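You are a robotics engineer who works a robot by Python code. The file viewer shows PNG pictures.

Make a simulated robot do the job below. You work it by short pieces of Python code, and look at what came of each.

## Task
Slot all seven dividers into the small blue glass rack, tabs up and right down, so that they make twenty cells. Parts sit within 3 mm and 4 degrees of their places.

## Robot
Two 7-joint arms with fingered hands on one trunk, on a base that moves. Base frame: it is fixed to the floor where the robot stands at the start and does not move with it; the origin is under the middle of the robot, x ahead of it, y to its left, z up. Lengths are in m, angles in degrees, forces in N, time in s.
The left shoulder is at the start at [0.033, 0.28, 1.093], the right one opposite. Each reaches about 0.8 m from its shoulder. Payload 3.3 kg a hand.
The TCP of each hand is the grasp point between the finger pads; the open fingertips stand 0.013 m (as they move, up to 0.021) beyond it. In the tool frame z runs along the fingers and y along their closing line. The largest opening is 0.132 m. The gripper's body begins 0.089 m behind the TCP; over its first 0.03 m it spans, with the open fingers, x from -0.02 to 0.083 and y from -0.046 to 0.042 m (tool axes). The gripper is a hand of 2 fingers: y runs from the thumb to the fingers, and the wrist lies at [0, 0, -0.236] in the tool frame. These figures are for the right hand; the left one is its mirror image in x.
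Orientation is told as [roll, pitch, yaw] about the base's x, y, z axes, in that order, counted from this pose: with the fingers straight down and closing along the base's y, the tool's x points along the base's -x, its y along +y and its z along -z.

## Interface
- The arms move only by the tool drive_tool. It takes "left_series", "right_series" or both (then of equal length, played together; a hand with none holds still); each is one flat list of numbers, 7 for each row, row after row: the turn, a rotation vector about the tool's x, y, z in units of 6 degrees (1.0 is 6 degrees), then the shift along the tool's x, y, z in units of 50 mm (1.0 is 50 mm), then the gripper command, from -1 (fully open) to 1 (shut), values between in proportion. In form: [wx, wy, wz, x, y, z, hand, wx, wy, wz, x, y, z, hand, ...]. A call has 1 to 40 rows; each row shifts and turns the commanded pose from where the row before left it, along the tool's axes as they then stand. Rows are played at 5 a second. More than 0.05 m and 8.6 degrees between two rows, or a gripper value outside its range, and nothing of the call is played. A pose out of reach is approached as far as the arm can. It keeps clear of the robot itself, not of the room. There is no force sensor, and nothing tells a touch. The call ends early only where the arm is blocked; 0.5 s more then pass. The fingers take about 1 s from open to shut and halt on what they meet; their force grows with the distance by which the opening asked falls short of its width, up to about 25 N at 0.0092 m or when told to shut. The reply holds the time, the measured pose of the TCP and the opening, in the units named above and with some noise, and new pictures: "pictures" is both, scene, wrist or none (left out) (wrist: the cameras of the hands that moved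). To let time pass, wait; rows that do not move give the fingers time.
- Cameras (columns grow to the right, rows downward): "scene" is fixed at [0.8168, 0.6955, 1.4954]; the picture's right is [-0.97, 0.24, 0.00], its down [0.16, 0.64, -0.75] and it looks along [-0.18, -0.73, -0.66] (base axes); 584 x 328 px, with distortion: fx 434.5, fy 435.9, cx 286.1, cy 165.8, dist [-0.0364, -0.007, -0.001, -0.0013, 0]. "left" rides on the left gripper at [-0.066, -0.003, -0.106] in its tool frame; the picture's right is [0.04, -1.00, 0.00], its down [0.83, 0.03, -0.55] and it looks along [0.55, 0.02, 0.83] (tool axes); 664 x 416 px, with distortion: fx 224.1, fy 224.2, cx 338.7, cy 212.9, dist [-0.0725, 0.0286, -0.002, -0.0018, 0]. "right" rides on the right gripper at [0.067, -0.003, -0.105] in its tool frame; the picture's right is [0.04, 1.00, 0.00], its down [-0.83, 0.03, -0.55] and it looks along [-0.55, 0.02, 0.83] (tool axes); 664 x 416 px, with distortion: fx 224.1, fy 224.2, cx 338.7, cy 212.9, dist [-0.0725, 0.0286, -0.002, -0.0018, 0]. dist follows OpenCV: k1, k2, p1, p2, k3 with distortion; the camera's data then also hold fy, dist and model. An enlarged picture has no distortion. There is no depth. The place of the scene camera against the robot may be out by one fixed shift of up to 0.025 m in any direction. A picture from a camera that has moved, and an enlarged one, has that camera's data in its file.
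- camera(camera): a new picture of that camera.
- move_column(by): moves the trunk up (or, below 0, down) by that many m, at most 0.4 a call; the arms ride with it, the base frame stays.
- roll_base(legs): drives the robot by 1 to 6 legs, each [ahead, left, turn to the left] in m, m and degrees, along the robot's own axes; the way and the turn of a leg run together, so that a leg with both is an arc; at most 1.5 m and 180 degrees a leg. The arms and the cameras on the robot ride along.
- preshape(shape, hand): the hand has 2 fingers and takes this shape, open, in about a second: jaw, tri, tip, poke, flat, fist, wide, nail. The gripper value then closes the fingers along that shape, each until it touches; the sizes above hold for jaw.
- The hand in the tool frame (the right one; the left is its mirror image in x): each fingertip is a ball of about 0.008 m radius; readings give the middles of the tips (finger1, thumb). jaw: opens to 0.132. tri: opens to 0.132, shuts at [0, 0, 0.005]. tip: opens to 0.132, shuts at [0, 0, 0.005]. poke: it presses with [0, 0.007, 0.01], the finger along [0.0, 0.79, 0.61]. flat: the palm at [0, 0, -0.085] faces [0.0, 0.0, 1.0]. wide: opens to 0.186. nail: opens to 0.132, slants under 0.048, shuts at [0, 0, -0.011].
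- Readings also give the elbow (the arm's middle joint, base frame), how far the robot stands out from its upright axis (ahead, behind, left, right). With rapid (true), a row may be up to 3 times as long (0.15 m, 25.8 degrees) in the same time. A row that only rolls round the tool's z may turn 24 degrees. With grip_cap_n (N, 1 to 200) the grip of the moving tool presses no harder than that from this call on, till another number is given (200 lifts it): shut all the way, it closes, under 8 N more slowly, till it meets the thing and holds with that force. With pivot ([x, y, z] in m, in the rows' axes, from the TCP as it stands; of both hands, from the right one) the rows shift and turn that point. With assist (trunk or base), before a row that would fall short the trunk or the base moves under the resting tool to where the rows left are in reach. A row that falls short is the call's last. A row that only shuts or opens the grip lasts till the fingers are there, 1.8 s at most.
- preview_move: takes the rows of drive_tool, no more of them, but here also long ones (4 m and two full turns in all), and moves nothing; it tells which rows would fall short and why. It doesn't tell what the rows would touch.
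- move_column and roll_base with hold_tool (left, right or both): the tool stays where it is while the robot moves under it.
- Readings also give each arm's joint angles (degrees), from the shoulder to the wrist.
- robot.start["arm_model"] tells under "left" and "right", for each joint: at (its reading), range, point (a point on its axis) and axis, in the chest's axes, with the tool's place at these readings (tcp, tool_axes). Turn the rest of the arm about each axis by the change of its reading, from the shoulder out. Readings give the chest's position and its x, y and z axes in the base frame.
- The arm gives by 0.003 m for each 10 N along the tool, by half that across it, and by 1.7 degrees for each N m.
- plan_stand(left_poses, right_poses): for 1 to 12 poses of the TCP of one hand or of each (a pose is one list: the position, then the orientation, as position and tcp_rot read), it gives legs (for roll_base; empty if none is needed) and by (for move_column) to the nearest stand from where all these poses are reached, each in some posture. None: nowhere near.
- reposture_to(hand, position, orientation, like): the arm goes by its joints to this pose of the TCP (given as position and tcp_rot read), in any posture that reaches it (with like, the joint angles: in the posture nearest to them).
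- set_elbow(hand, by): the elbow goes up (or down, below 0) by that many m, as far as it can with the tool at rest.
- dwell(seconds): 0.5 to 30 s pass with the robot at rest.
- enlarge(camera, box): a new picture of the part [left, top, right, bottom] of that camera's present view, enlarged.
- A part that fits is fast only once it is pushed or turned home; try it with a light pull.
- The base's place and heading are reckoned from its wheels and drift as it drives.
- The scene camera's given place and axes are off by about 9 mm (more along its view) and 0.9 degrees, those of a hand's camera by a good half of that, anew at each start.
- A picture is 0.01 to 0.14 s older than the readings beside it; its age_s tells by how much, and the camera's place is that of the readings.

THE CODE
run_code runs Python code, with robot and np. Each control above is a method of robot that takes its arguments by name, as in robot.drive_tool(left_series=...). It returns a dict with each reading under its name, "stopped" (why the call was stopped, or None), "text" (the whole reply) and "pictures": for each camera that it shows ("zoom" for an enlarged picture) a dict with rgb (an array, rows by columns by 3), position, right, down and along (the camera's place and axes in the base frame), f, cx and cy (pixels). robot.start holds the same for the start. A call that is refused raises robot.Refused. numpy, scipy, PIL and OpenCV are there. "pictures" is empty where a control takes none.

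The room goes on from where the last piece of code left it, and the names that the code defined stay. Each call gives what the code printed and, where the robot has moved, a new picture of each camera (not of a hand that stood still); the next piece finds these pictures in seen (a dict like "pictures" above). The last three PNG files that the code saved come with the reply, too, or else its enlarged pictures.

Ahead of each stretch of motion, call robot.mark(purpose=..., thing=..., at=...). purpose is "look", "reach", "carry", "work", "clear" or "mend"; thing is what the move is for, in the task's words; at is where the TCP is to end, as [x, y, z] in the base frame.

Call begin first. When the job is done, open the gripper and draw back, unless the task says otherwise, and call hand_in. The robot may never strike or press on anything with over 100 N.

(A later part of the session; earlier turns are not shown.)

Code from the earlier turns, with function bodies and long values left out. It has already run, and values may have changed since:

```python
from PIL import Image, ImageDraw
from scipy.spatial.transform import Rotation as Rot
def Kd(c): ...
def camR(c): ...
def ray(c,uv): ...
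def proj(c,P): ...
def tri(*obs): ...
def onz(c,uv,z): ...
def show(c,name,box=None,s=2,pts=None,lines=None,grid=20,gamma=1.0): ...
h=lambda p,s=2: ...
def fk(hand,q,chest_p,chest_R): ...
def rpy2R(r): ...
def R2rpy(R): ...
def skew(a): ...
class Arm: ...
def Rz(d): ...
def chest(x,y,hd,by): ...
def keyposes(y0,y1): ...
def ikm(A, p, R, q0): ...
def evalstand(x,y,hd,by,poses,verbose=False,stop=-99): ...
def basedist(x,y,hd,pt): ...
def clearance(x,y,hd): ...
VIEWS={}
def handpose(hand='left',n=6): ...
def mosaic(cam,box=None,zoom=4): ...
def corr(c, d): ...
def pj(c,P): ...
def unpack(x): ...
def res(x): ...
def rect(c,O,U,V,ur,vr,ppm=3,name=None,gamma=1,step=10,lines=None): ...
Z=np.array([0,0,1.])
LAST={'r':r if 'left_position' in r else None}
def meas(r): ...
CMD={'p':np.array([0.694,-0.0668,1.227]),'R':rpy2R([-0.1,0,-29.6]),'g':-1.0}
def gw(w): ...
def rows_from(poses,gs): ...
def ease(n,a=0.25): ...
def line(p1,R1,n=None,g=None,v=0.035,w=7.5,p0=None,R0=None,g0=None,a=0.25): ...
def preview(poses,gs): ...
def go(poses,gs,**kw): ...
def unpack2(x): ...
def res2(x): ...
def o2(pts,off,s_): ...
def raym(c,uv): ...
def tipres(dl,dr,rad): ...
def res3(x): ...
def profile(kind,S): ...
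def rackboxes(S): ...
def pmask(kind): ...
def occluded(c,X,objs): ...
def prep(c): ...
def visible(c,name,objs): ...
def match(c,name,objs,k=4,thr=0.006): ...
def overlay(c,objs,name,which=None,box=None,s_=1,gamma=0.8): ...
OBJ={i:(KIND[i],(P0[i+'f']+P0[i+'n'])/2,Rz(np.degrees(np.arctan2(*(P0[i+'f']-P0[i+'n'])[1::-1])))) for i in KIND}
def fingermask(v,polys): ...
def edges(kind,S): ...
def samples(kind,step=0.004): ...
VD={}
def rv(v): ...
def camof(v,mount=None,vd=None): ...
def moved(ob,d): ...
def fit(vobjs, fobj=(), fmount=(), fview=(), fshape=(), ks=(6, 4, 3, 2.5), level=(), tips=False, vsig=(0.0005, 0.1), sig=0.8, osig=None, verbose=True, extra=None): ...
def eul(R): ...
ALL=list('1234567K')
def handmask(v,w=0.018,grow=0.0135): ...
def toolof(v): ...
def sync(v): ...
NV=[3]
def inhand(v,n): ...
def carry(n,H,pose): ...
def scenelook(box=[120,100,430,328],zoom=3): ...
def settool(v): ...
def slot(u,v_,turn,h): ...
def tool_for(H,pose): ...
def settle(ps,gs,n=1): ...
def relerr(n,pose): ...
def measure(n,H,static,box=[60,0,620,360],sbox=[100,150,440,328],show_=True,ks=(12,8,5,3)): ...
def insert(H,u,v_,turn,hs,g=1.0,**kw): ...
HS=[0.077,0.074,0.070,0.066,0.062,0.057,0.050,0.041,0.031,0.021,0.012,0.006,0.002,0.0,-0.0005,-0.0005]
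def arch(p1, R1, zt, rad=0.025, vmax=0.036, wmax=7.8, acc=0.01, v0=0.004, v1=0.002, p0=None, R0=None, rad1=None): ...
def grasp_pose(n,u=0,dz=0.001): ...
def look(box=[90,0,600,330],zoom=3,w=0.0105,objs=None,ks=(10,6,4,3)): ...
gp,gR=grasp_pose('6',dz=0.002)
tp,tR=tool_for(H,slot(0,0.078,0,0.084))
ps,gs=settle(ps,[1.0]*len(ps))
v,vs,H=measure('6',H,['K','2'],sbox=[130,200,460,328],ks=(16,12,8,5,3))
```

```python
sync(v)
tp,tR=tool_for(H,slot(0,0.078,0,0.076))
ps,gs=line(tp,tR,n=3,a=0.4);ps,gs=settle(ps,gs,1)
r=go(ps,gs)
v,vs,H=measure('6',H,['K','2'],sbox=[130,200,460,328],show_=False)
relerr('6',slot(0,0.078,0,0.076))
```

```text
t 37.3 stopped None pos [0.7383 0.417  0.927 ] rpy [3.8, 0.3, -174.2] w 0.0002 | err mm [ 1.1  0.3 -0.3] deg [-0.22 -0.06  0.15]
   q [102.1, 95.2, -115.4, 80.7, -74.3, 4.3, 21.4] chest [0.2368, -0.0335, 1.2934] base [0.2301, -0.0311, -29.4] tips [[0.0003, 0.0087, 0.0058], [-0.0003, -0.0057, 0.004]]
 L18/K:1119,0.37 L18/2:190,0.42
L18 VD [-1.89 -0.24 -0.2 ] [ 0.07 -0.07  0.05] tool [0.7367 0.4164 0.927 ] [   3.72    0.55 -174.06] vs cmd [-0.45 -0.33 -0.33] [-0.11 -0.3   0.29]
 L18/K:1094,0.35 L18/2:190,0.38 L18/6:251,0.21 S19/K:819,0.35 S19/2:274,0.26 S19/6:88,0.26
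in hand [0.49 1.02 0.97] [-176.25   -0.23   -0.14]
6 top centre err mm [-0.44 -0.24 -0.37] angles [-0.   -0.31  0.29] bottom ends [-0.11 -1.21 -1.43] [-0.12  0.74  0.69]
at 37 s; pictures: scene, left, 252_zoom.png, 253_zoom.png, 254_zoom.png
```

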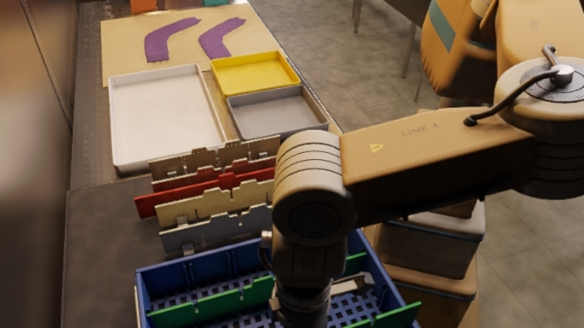

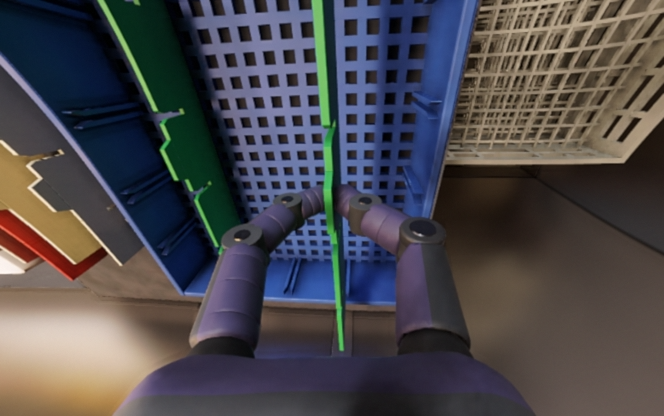

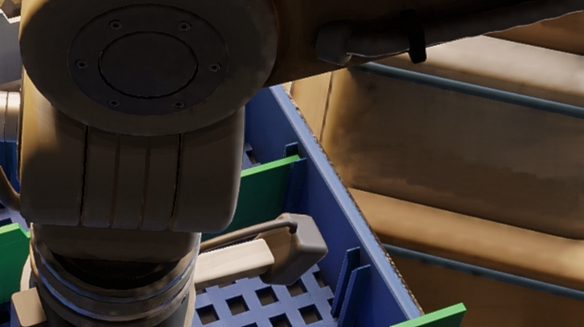

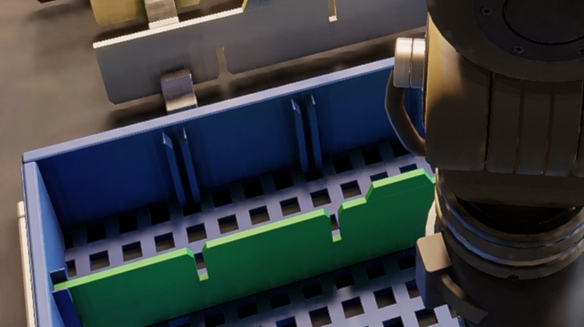

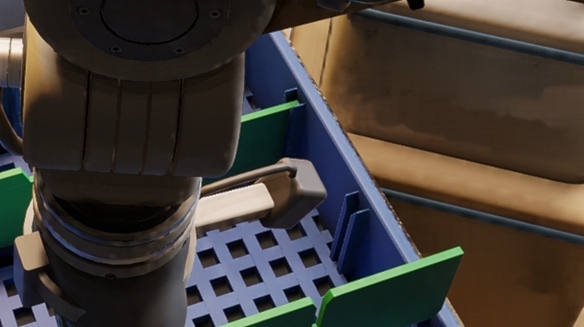

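```python
sync(v)
r=insert(H,0,0.078,0,HS[1:])
v,vs,H=measure('6',H,['K','2'],sbox=[130,200,460,328])
relerr('6',slot(0,0.078,0,0))
```

```text
t 40.4 stopped None pos [0.7402 0.4175 0.852 ] rpy [3.8, 0.3, -174.3] w 0.0002 | err mm [3.  0.8 1.2] deg [-0.05 -0.07  0.05]
   q [88.1, 87.0, -126.9, 75.2, -49.6, 12.3, 27.0] chest [0.2367, -0.0337, 1.2934] base [0.23, -0.0311, -29.4] tips [[0.0003, 0.0087, 0.0058], [-0.0003, -0.0057, 0.004]]
 L20/K:821,0.39 L20/2:145,0.45
L20 VD [-1.13 -1.16 -0.11] [-0.02  0.02  0.11] tool [0.7383 0.417  0.8512] [   3.74    0.24 -174.33] vs cmd [1.13 0.21 0.42] [0.   0.   0.02]
 L20/K:792,0.39 L20/2:145,0.45 L20/6:251,0.25 S21/K:786,0.34 S21/2:263,0.28
in hand [0.4  1.04 0.9 ] [-176.21   -0.21   -0.14]
6 top centre err mm [1.05 0.07 0.  ] angles [ 0.05 -0.02  0.02] bottom ends [ 1.07  0.05 -0.07] [1.07 0.19 0.07]
at 40 s; pictures: scene, left, a.png, b.png
```

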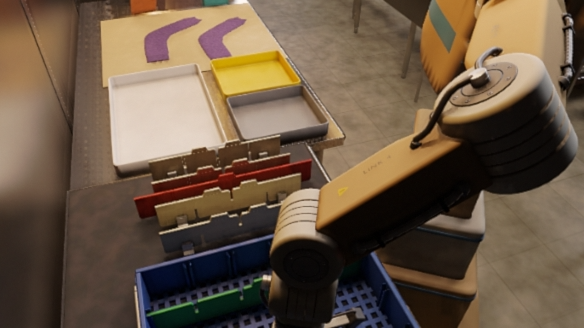

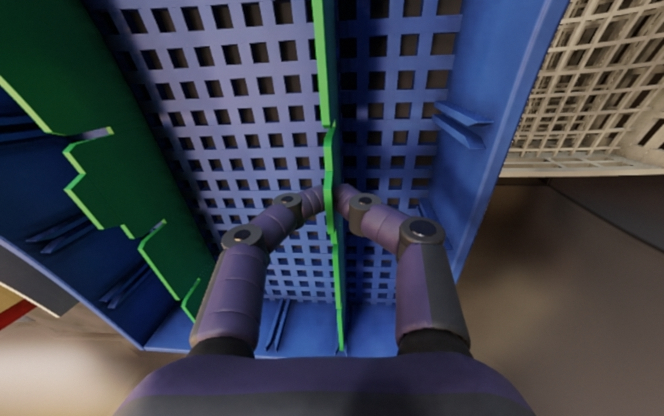

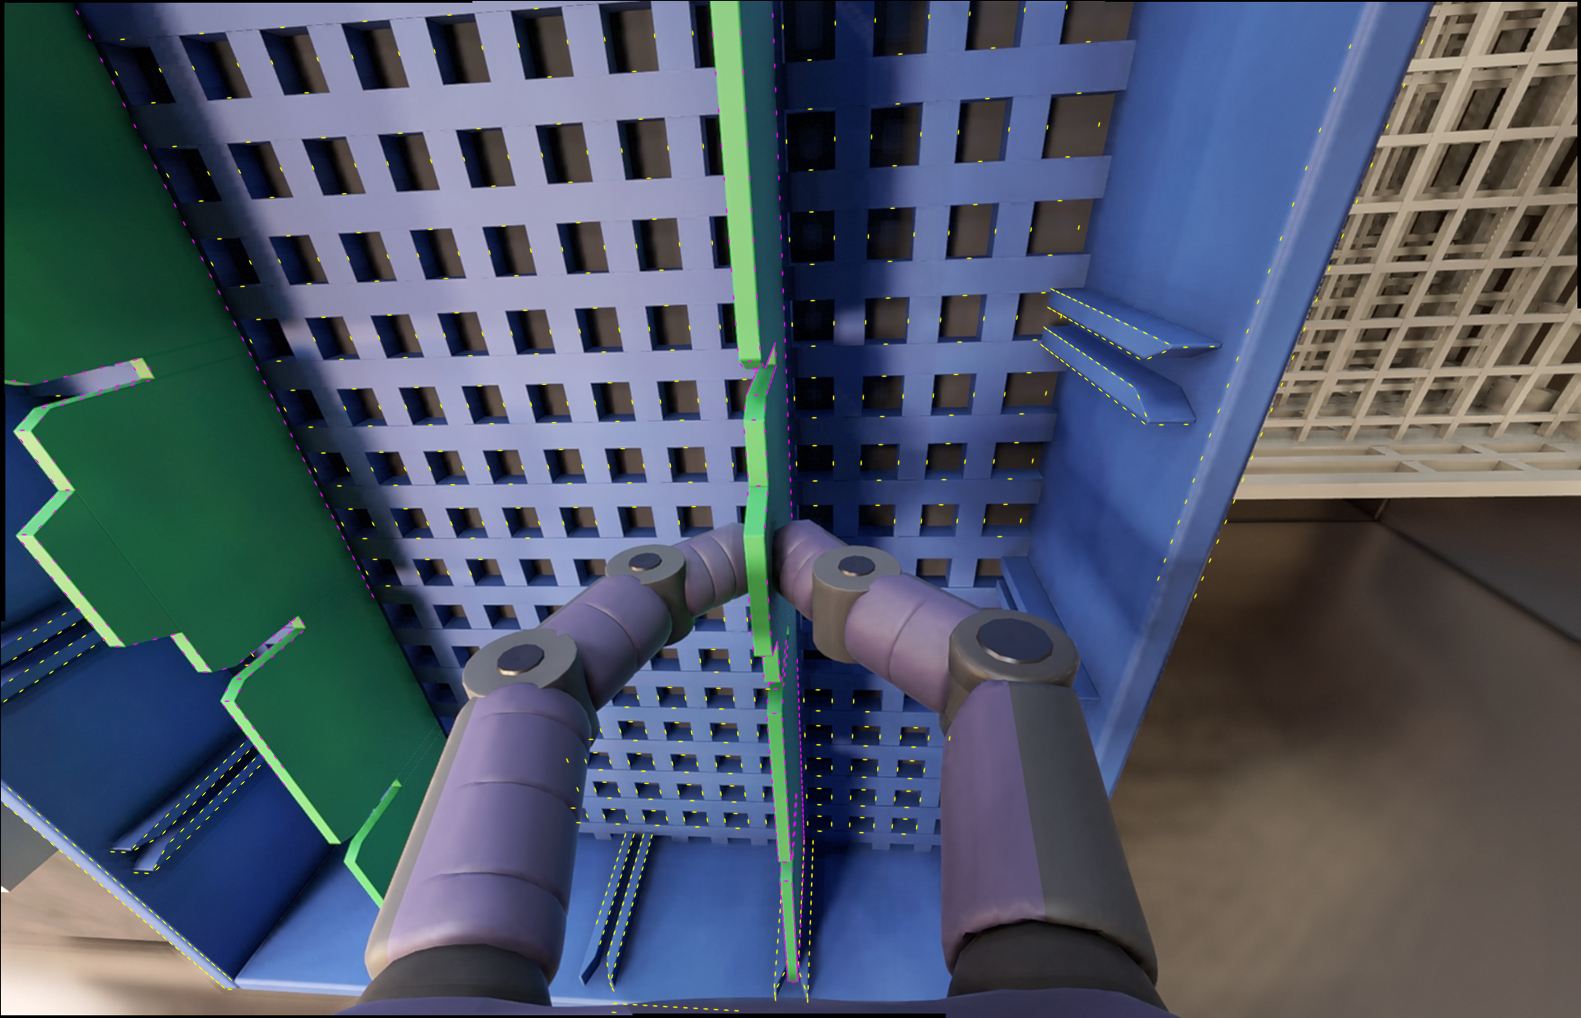

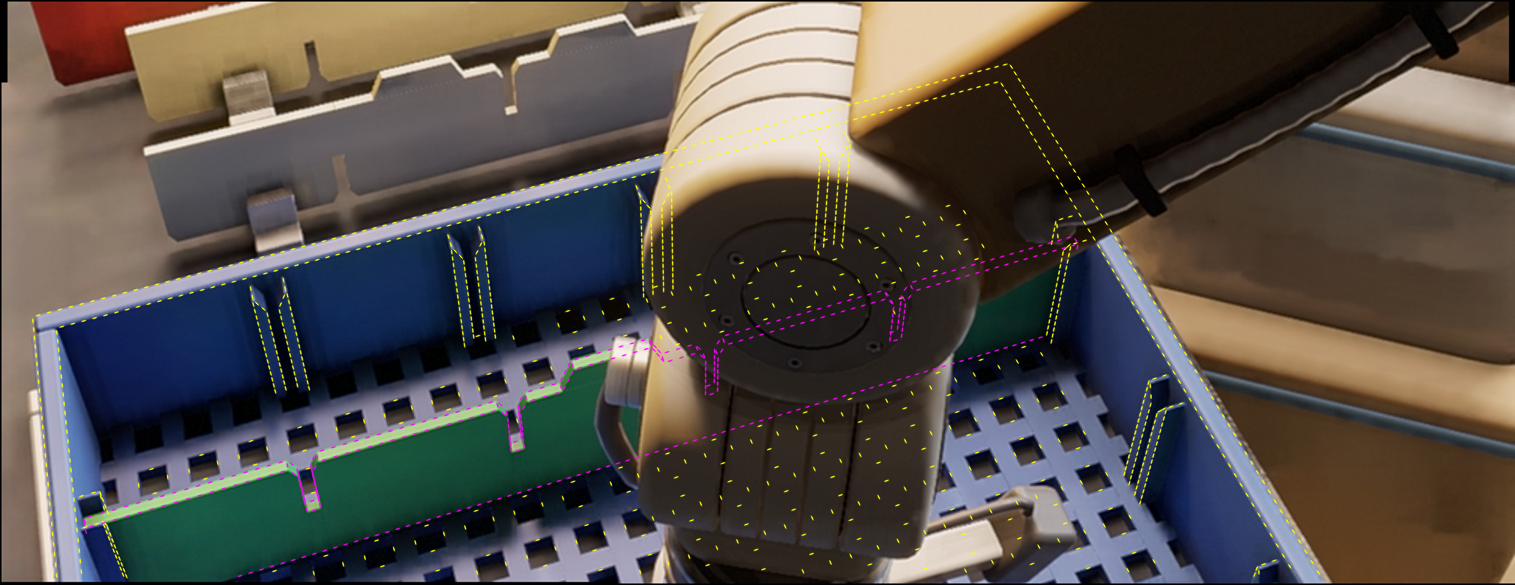

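```python
sync(v)
U_=Rz(5.78)[:,0]
q=(CMD['p']-0.0012*U_,CMD['R'])
robot.mark(purpose='clear',thing='second green long divider',at=list(CMD['p']+[0,0,0.05]))
r=go([q,q,q],[1.0,1.0,gw(0.018)])
gp,gR=grasp_pose('1',u=0.031,dz=0.034)
ps=arch(gp,gR,0.912,v1=0.004);gs=[gw(0.018)]*len(ps);print(len(ps),preview(ps,gs))
robot.mark(purpose='reach',thing='first white short divider',at=list(gp-[0,0,0.032]))
r=go(ps,gs)
v=look(objs=list('13457K2'),w=0.017,box=[60,0,664,330])
overlay(camof(v),OBJ,'a.png',s_=0.8)
```

```text
t 41.8 stopped None pos [0.7386 0.4167 0.8518] rpy [3.8, 0.3, -174.3] w 0.0185 | err mm [ 1.5 -0.1  0.6] deg [-0.06 -0.07  0.03]
   q [88.1, 87.3, -126.8, 75.6, -49.6, 12.0, 27.0] chest [0.237, -0.0337, 1.2934] base [0.2301, -0.0311, -29.4] tips [[-0.0001, 0.0169, 0.0053], [0.0001, -0.0167, 0.0036]]
15 every row is in reach
left fingertips at the last pose, as now bent (base frame): [[0.803, 0.083, 0.88], [0.8, 0.117, 0.881]]
t 45.2 stopped None pos [0.8005 0.1005 0.8845] rpy [-0.2, -0.2, -174.3] w 0.0184 | err mm [-0.3  0.8 -0.4] deg [ 0.18  0.22 -0.07]
   q [85.8, 43.2, -108.5, 73.6, -68.3, 2.7, 66.7] chest [0.2394, -0.0342, 1.2937] base [0.2301, -0.0311, -29.4] tips [[-0.0001, 0.0169, 0.0053], [0.0001, -0.0167, 0.0036]]
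 L22/1:218,0.31 L22/3:165,0.37 L22/4:130,0.46 L22/5:88,0.48 L22/7:105,0.32 L22/K:531,0.31 L22/2:205,0.84
L22 VD [-0.1  -0.8  -0.33] [ 0.01  0.07 -0.01] tool [0.8006 0.0995 0.8852] [  -0.14   -0.26 -174.21] vs cmd [-0.23 -0.2   0.28] [0.12 0.28 0.01]
at 45 s; pictures: scene, left, a.png
```

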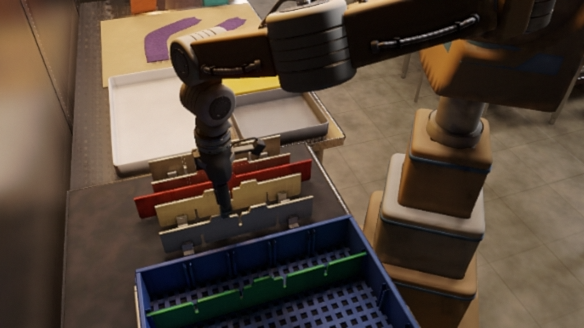

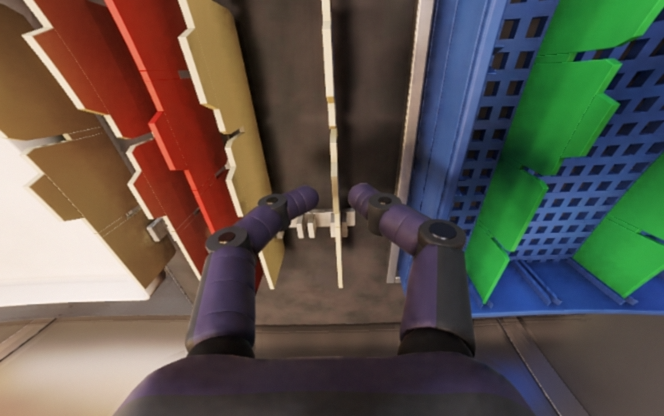

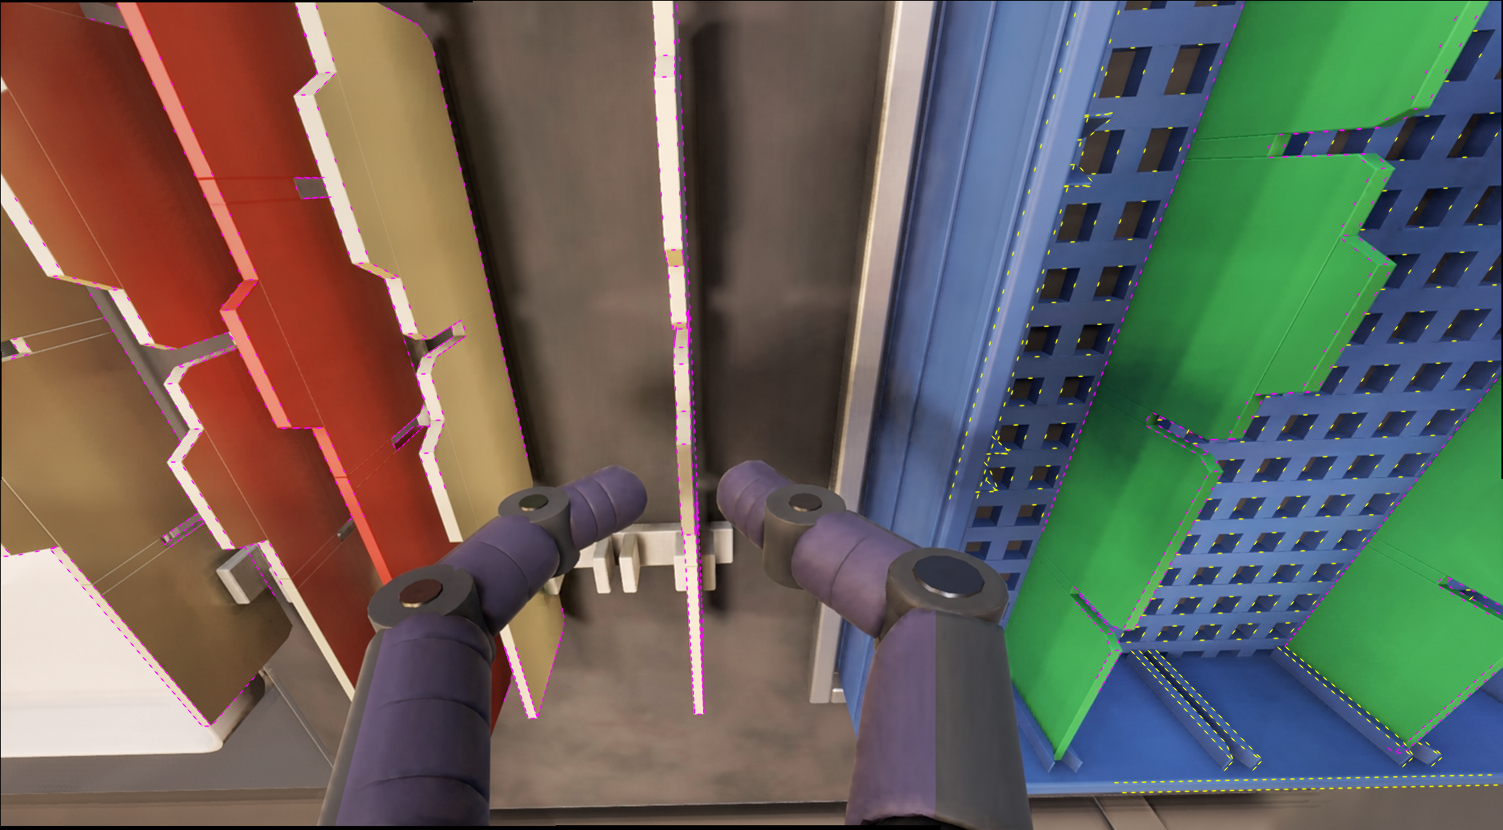

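```python
def grasp_pose(n,u=0,dz=0.001):
    _,p,R=OBJ[n];yaw=eul(R)[2];return p+Rz(yaw)@np.array([u,0,dz]),rpy2R([0,0,180+yaw])
def grab(n,u,dz):
    gp,gR=grasp_pose(n,u,dz);ps,gs=line(gp,gR,n=5,a=0.4);ps,gs=settle(ps,gs,1)
    return go(ps+[ps[-1]],gs+[1.0])
sync(v)
r=grab('1',0.031,0.0)
H=(CMD['R'].T@(OBJ['1'][1]-CMD['p']),CMD['R'].T@OBJ['1'][2])
v,vs,H=measure('1',H,list('3457K2'),sbox=[120,125,400,300],show_=False)
sync(v)
robot.mark(purpose='carry',thing='first white short divider',at=list(slot(0.117,-0.031,0,0)[0]))
p0=CMD['p'].copy();dz=[0.002,0.007,0.015,0.022,0.025]
r=go([(p0+[0,0,d],CMD['R']) for d in dz],[1.0]*len(dz))
v,vs,H=measure('1',H,list('3457K2'),sbox=[120,125,400,300],ks=(16,12,8,5,3));print(OBJ['1'][1],eul(OBJ['1'][2]))
```

```text
t 47.6 stopped None pos [0.802  0.1001 0.8512] rpy [0.0, 0.2, -174.2] w 0.0 | err mm [ 1.3 -0.3  0.3] deg [ 0.02 -0.2   0.03]
   q [81.1, 41.6, -109.0, 69.4, -63.6, 1.7, 64.9] chest [0.2394, -0.0341, 1.2936] base [0.23, -0.0311, -29.4] tips [[0.0002, 0.0072, 0.0053], [-0.0011, -0.0076, 0.0047]]
 L23/3:128,0.23 L23/4:76,0.46 L23/5:69,0.62 L23/7:55,0.46 L23/K:296,0.31 L23/2:159,0.63
L23 VD [ 0.29 -1.3  -0.71] [-0.07 -0.02  0.03] tool [0.8012 0.1003 0.8516] [   0.09    0.22 -174.11] vs cmd [ 0.49 -0.09  0.66] [-0.07 -0.22  0.12]
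 L23/3:128,0.23 L23/4:76,0.46 L23/5:69,0.64 L23/7:55,0.46 L23/K:296,0.31 L23/2:159,0.65 L23/1:168,0.41 S24/3:321,0.30 S24/4:231,0.25 S24/5:174,0.43 S24/7:302,0.55 S24/K:755,0.28 S24/2:242,0.22 S24/1:340,0.38
in hand [-31.44  -0.58   0.22] [179.68   0.08  -0.02]
t 49.2 stopped None pos [0.8015 0.0999 0.8774] rpy [0.0, 0.3, -174.2] w 0.0005 | err mm [ 0.3 -0.4  0.9] deg [ 0.1  -0.08 -0.09]
   q [84.1, 43.3, -107.8, 72.8, -67.2, 1.6, 66.0] chest [0.2395, -0.0341, 1.2937] base [0.2301, -0.0311, -29.4] tips [[0.0002, 0.0072, 0.0053], [-0.0004, -0.0077, 0.0039]]
 L25/3:148,0.37 L25/4:103,0.45 L25/5:78,0.41 L25/7:97,0.28 L25/K:383,0.30 L25/2:188,0.72
L25 VD [ 0.06 -0.91  0.21] [-0.02 -0.04  0.06] tool [0.802  0.1006 0.8761] [   0.1     0.25 -174.12] vs cmd [ 0.78  0.32 -0.48] [-0.01 -0.04 -0.01]
 L25/3:148,0.36 L25/4:103,0.46 L25/5:78,0.41 L25/7:97,0.28 L25/K:383,0.29 L25/2:188,0.72 L25/1:196,0.19 S26/3:257,0.46 S26/4:234,0.22 S26/5:175,0.42 S26/7:292,0.56 S26/K:751,0.27 S26/2:237,0.23 S26/1:336,0.26
in hand [-31.61  -0.11   0.67] [-178.67    2.35   -0.18]
[0.7706 0.0975 0.8753] [ 1.229  -2.5936  6.0686]
at 49 s; pictures: scene, left, a.png, b.png
```

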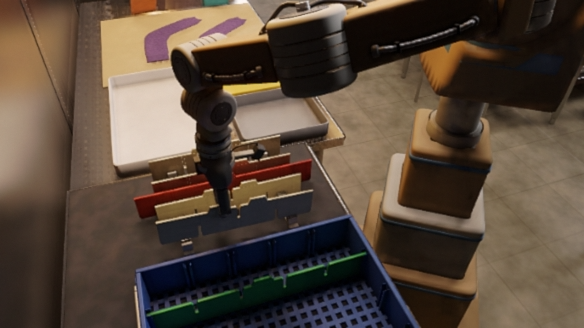

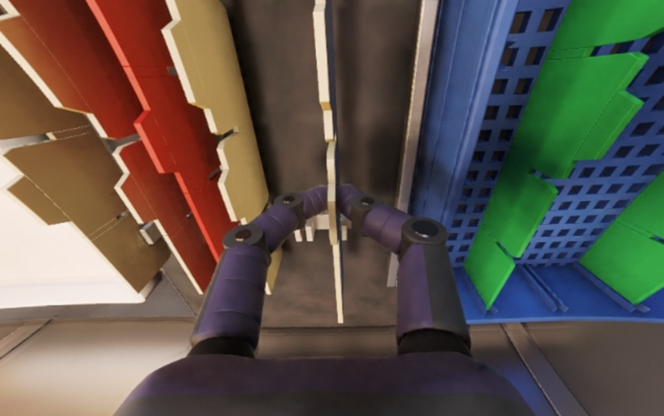

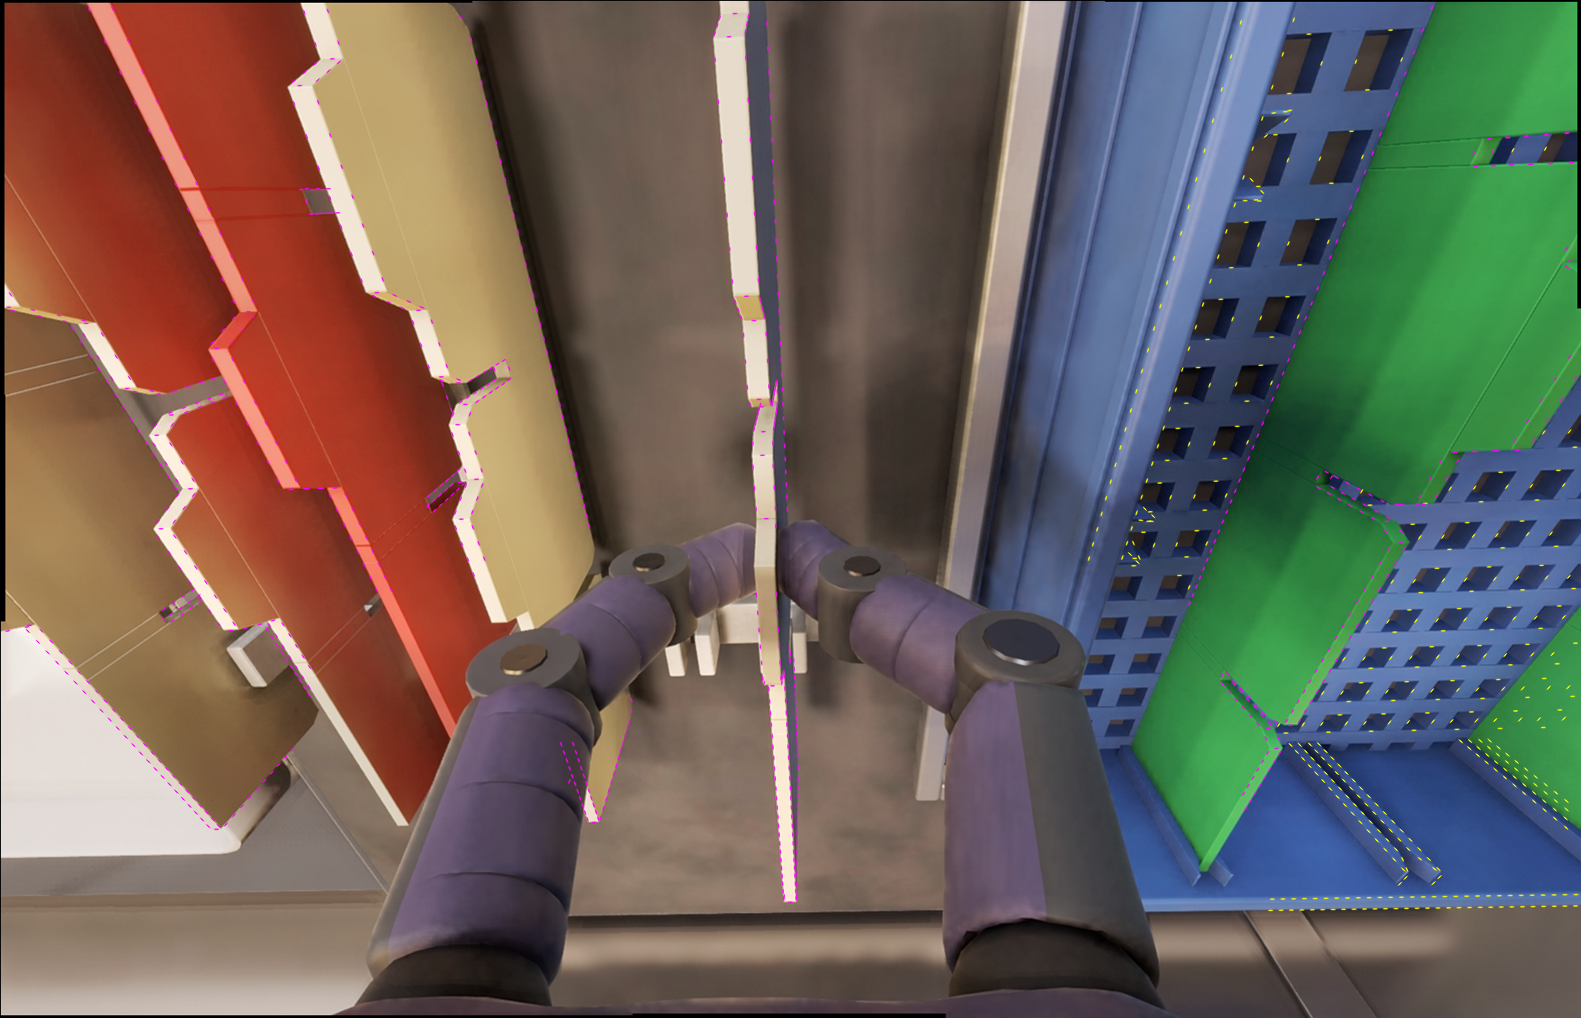

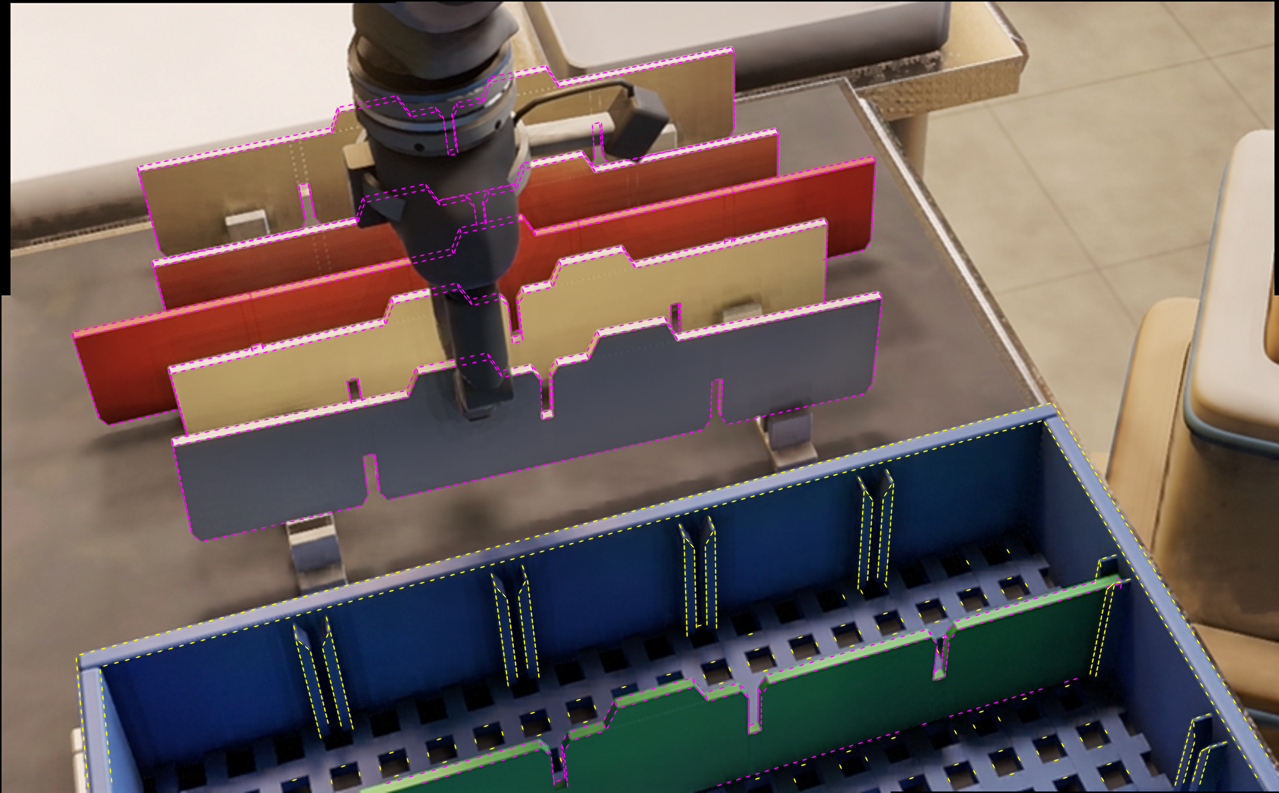

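```python
r=robot.dwell(seconds=1.0);LAST['r']=r;print(r['clock'],r['left_fingertips'])
v,vs,H=measure('1',H,list('3457K2'),sbox=[120,125,400,300],ks=(16,12,8,5,3),show_=False);print(OBJ['1'][1],eul(OBJ['1'][2]))
Image.new('RGB',(8,8)).save('a.png')
```

```text
50.2 [[0.0002, 0.0072, 0.0053], [-0.0004, -0.0077, 0.0039]]
 L27/3:146,0.37 L27/4:101,0.45 L27/5:79,0.44 L27/7:95,0.29 L27/K:384,0.29 L27/2:187,0.74
L27 VD [ 0.02 -0.93  0.25] [-0.03 -0.04  0.07] tool [0.802  0.1006 0.876 ] [   0.09    0.24 -174.12] vs cmd [ 0.73  0.32 -0.54] [-0.   -0.02 -0.02]
 L27/3:146,0.36 L27/4:101,0.44 L27/5:79,0.43 L27/7:95,0.28 L27/K:383,0.28 L27/2:187,0.76 L27/1:197,0.18 S28/3:259,0.52 S28/4:234,0.23 S28/5:177,0.42 S28/7:295,0.56 S28/K:756,0.27 S28/2:245,0.21 S28/1:336,0.27
in hand [-31.62  -0.1    0.66] [-178.68    2.32   -0.19]
[0.7705 0.0975 0.8752] [ 1.2304 -2.5546  6.0716]
at 50 s; pictures: scene, a.png
```

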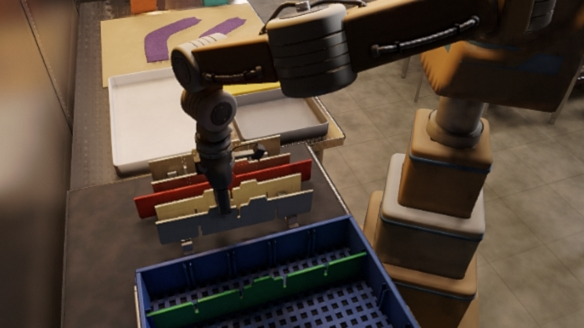

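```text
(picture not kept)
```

```python
sync(v)
tp,tR=tool_for(H,slot(0.117,0,-90,0.088))
ps=arch(tp,tR,0.962,rad=0.02,v0=0.004,acc=0.007,wmax=7.0);ps,gs=settle(ps,[1.0]*len(ps));print(len(ps),preview(ps,gs))
print(preview(ps+[tool_for(H,slot(0.117,0,-90,h_)) for h_ in (0.06,0.03,-0.002)],gs+[1.0]*3))
```

```text
22 every row is in reach
left fingertips at the last pose, as now bent (base frame): [[0.858, 0.319, 0.933], [0.872, 0.32, 0.933]]
every row is in reach
left fingertips at the last pose, as now bent (base frame): [[0.858, 0.318, 0.842], [0.872, 0.32, 0.843]]
at 50 s; pictures: scene
```

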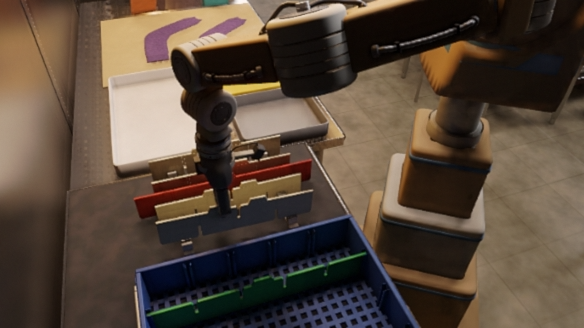

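```python
r=go(ps,gs)
carry('6',(np.zeros(3),np.eye(3)),slot(0,0.078,0,0))
v,vs,H=measure('1',H,['K','2'],sbox=[100,170,400,328],ks=(16,12,8,5,3),show_=False)
fit({v:['K','2','6','1'],vs:['K','2','6','1']},fobj=['1','2','6'],fview=[v],ks=(8,5,3),vsig=(0.003,0.5),level=['2','6'])
H=inhand(v,'1');print('in hand',(H[0]*1000).round(2),eul(H[1]).round(2))
relerr('1',slot(0.117,0,-90,0.088));relerr('2',slot(0,-0.078,0,0));relerr('6',slot(0,0.078,0,0))
overlay(camof(v),OBJ,'a.png',s_=0.9);overlay(camof(vs),OBJ,'b.png',s_=1.5)
```

```text
t 55.6 stopped None pos [0.8659 0.318  0.9379] rpy [1.4, -2.1, 95.1] w 0.0005 | err mm [ 0.9 -0.4  0.1] deg [-0.22  0.05 -0.43]
   q [96.6, 53.3, -130.2, 43.1, -69.3, 26.3, -62.0] chest [0.2386, -0.0343, 1.2923] base [0.2301, -0.0311, -29.4] tips [[0.0002, 0.0072, 0.0053], [-0.0004, -0.0077, 0.0039]]
 L29/K:1090,0.24 L29/2:204,0.32
L29 VD [-1.05  0.05 -0.74] [ 0.01 -0.01  0.09] tool [0.8647 0.3193 0.9372] [ 1.45 -2.14 95.27] vs cmd [-0.25  0.92 -0.56] [-0.18  0.1  -0.26]
 L29/K:1068,0.24 L29/2:201,0.30 L29/1:195,0.27 S30/K:951,0.27 S30/2:341,0.22 S30/1:133,0.81
in hand [-31.63  -0.2    1.95] [-177.98    4.36    0.13]
 L29/K:1050,0.24 L29/2:203,0.26 L29/6:243,0.17 L29/1:195,0.26 S30/K:951,0.27 S30/2:338,0.22 S30/1:133,0.80
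in hand [-31.63  -0.2    1.95] [-177.98    4.37    0.13]
1 top centre err mm [-1.02  0.   -1.92] angles [ 0.57 -2.23 -0.53] bottom ends [ 1.44  2.02 -7.9 ] [ 1.2  -0.85  4.16]
2 top centre err mm [0.6  0.47 0.41] angles [ 0.04 -0.   -0.  ] bottom ends [0.6  0.5  0.41] [0.6  0.5  0.42]
6 top centre err mm [0.95 0.14 0.11] angles [ 0.01 -0.    0.04] bottom ends [0.96 0.01 0.1 ] [0.95 0.29 0.11]
at 56 s; pictures: scene, left, a.png, b.png
```

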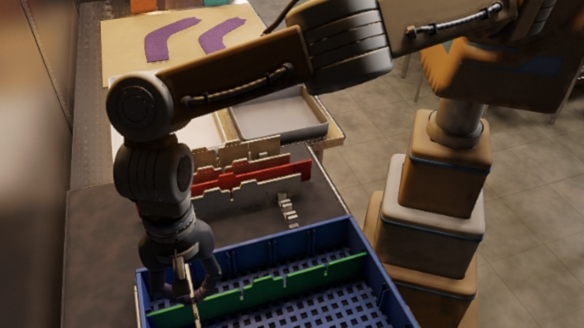

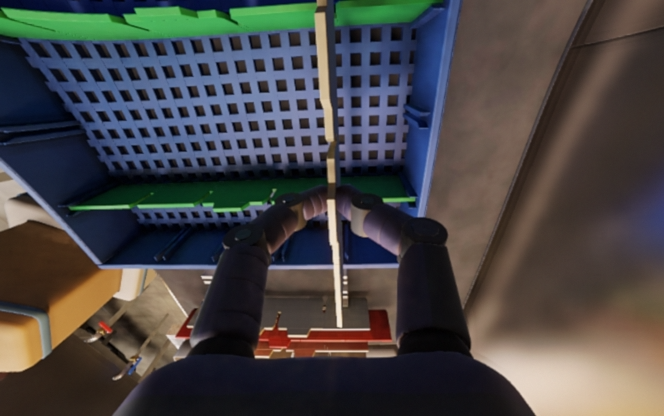

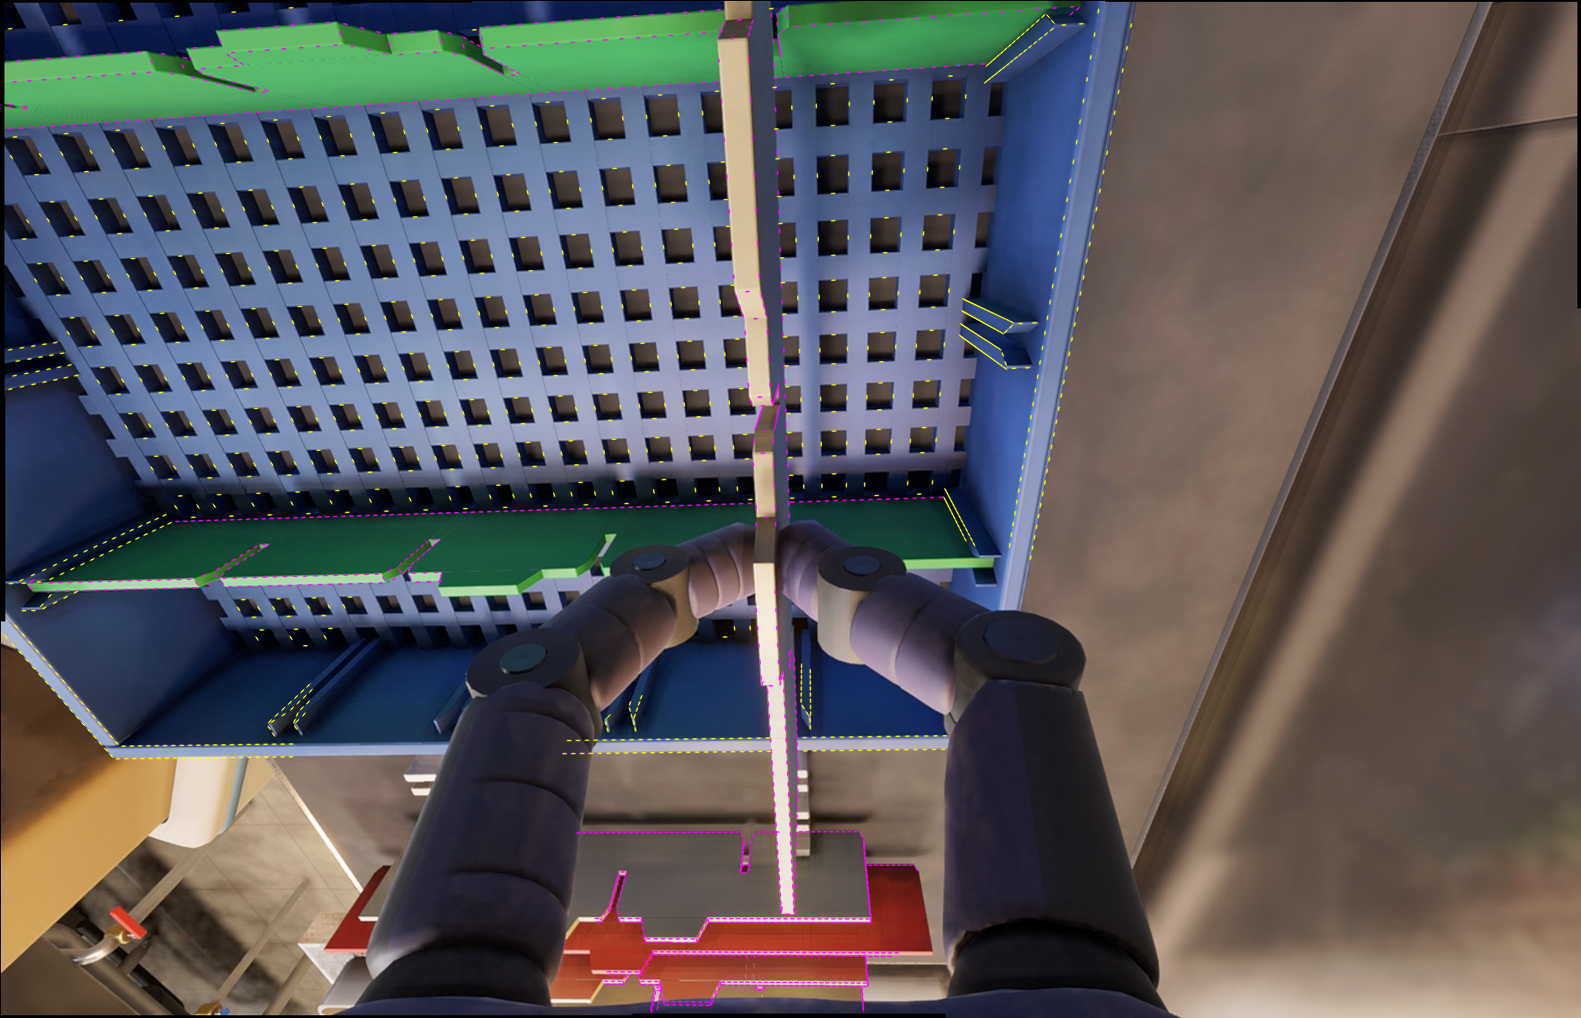

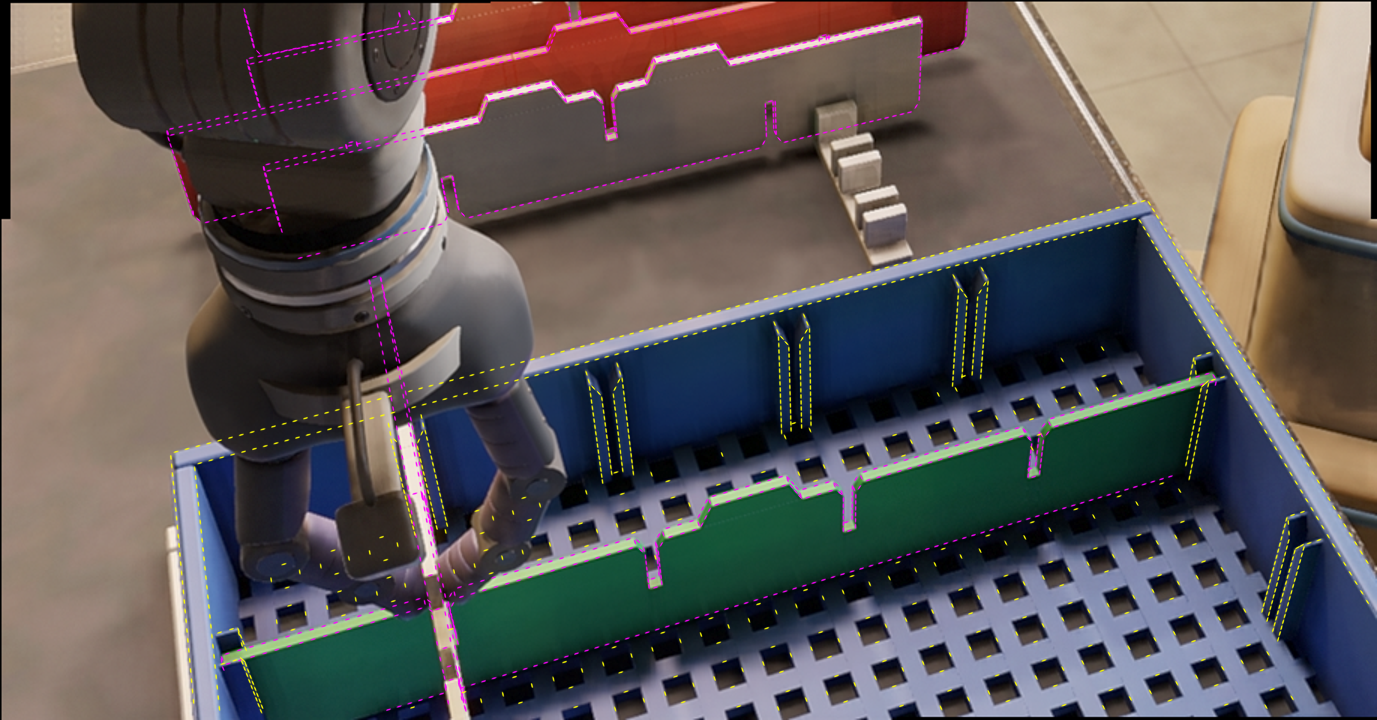

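```python
sync(v)
tp,tR=tool_for(H,slot(0.1174,0.0003,-90,0.078))
ps,gs=line(tp,tR,n=4,a=0.4);ps,gs=settle(ps,gs,1)
r=go(ps,gs)
v,vs,H=measure('1',H,['K','2','6'],sbox=[100,170,400,328],ks=(12,8,5,3))
relerr('1',slot(0.1174,0.0003,-90,0.078))
```

```text
t 56.7 stopped None pos [0.8655 0.3181 0.9271] rpy [2.0, -4.2, 95.7] w 0.0005 | err mm [ 0.1 -0.6 -0.8] deg [-0.17 -0.03 -0.06]
   q [94.2, 50.6, -131.1, 40.4, -68.8, 27.0, -60.9] chest [0.2387, -0.0344, 1.2923] base [0.2301, -0.0311, -29.4] tips [[0.0002, 0.0072, 0.0053], [-0.0004, -0.0077, 0.0039]]
 L31/K:1087,0.23 L31/2:172,0.29 L31/6:246,0.18
L31 VD [-2.22 -0.18 -0.9 ] [-0.01  0.1   0.05] tool [0.8648 0.3186 0.9276] [ 1.94 -4.21 95.7 ] vs cmd [-0.61 -0.12 -0.32] [-0.15 -0.09 -0.06]
 L31/K:1076,0.21 L31/2:168,0.28 L31/6:247,0.19 L31/1:195,0.32 S32/K:965,0.29 S32/2:336,0.22 S32/1:128,0.79
in hand [-31.65  -0.18   2.21] [-177.95    4.64    0.1 ]
1 top centre err mm [ 0.02 -0.65 -0.64] angles [ 0.12 -0.42 -0.02] bottom ends [ 0.47 -0.46 -1.78] [ 0.46 -0.58  0.5 ]
at 57 s; pictures: scene, left, a.png, b.png
```

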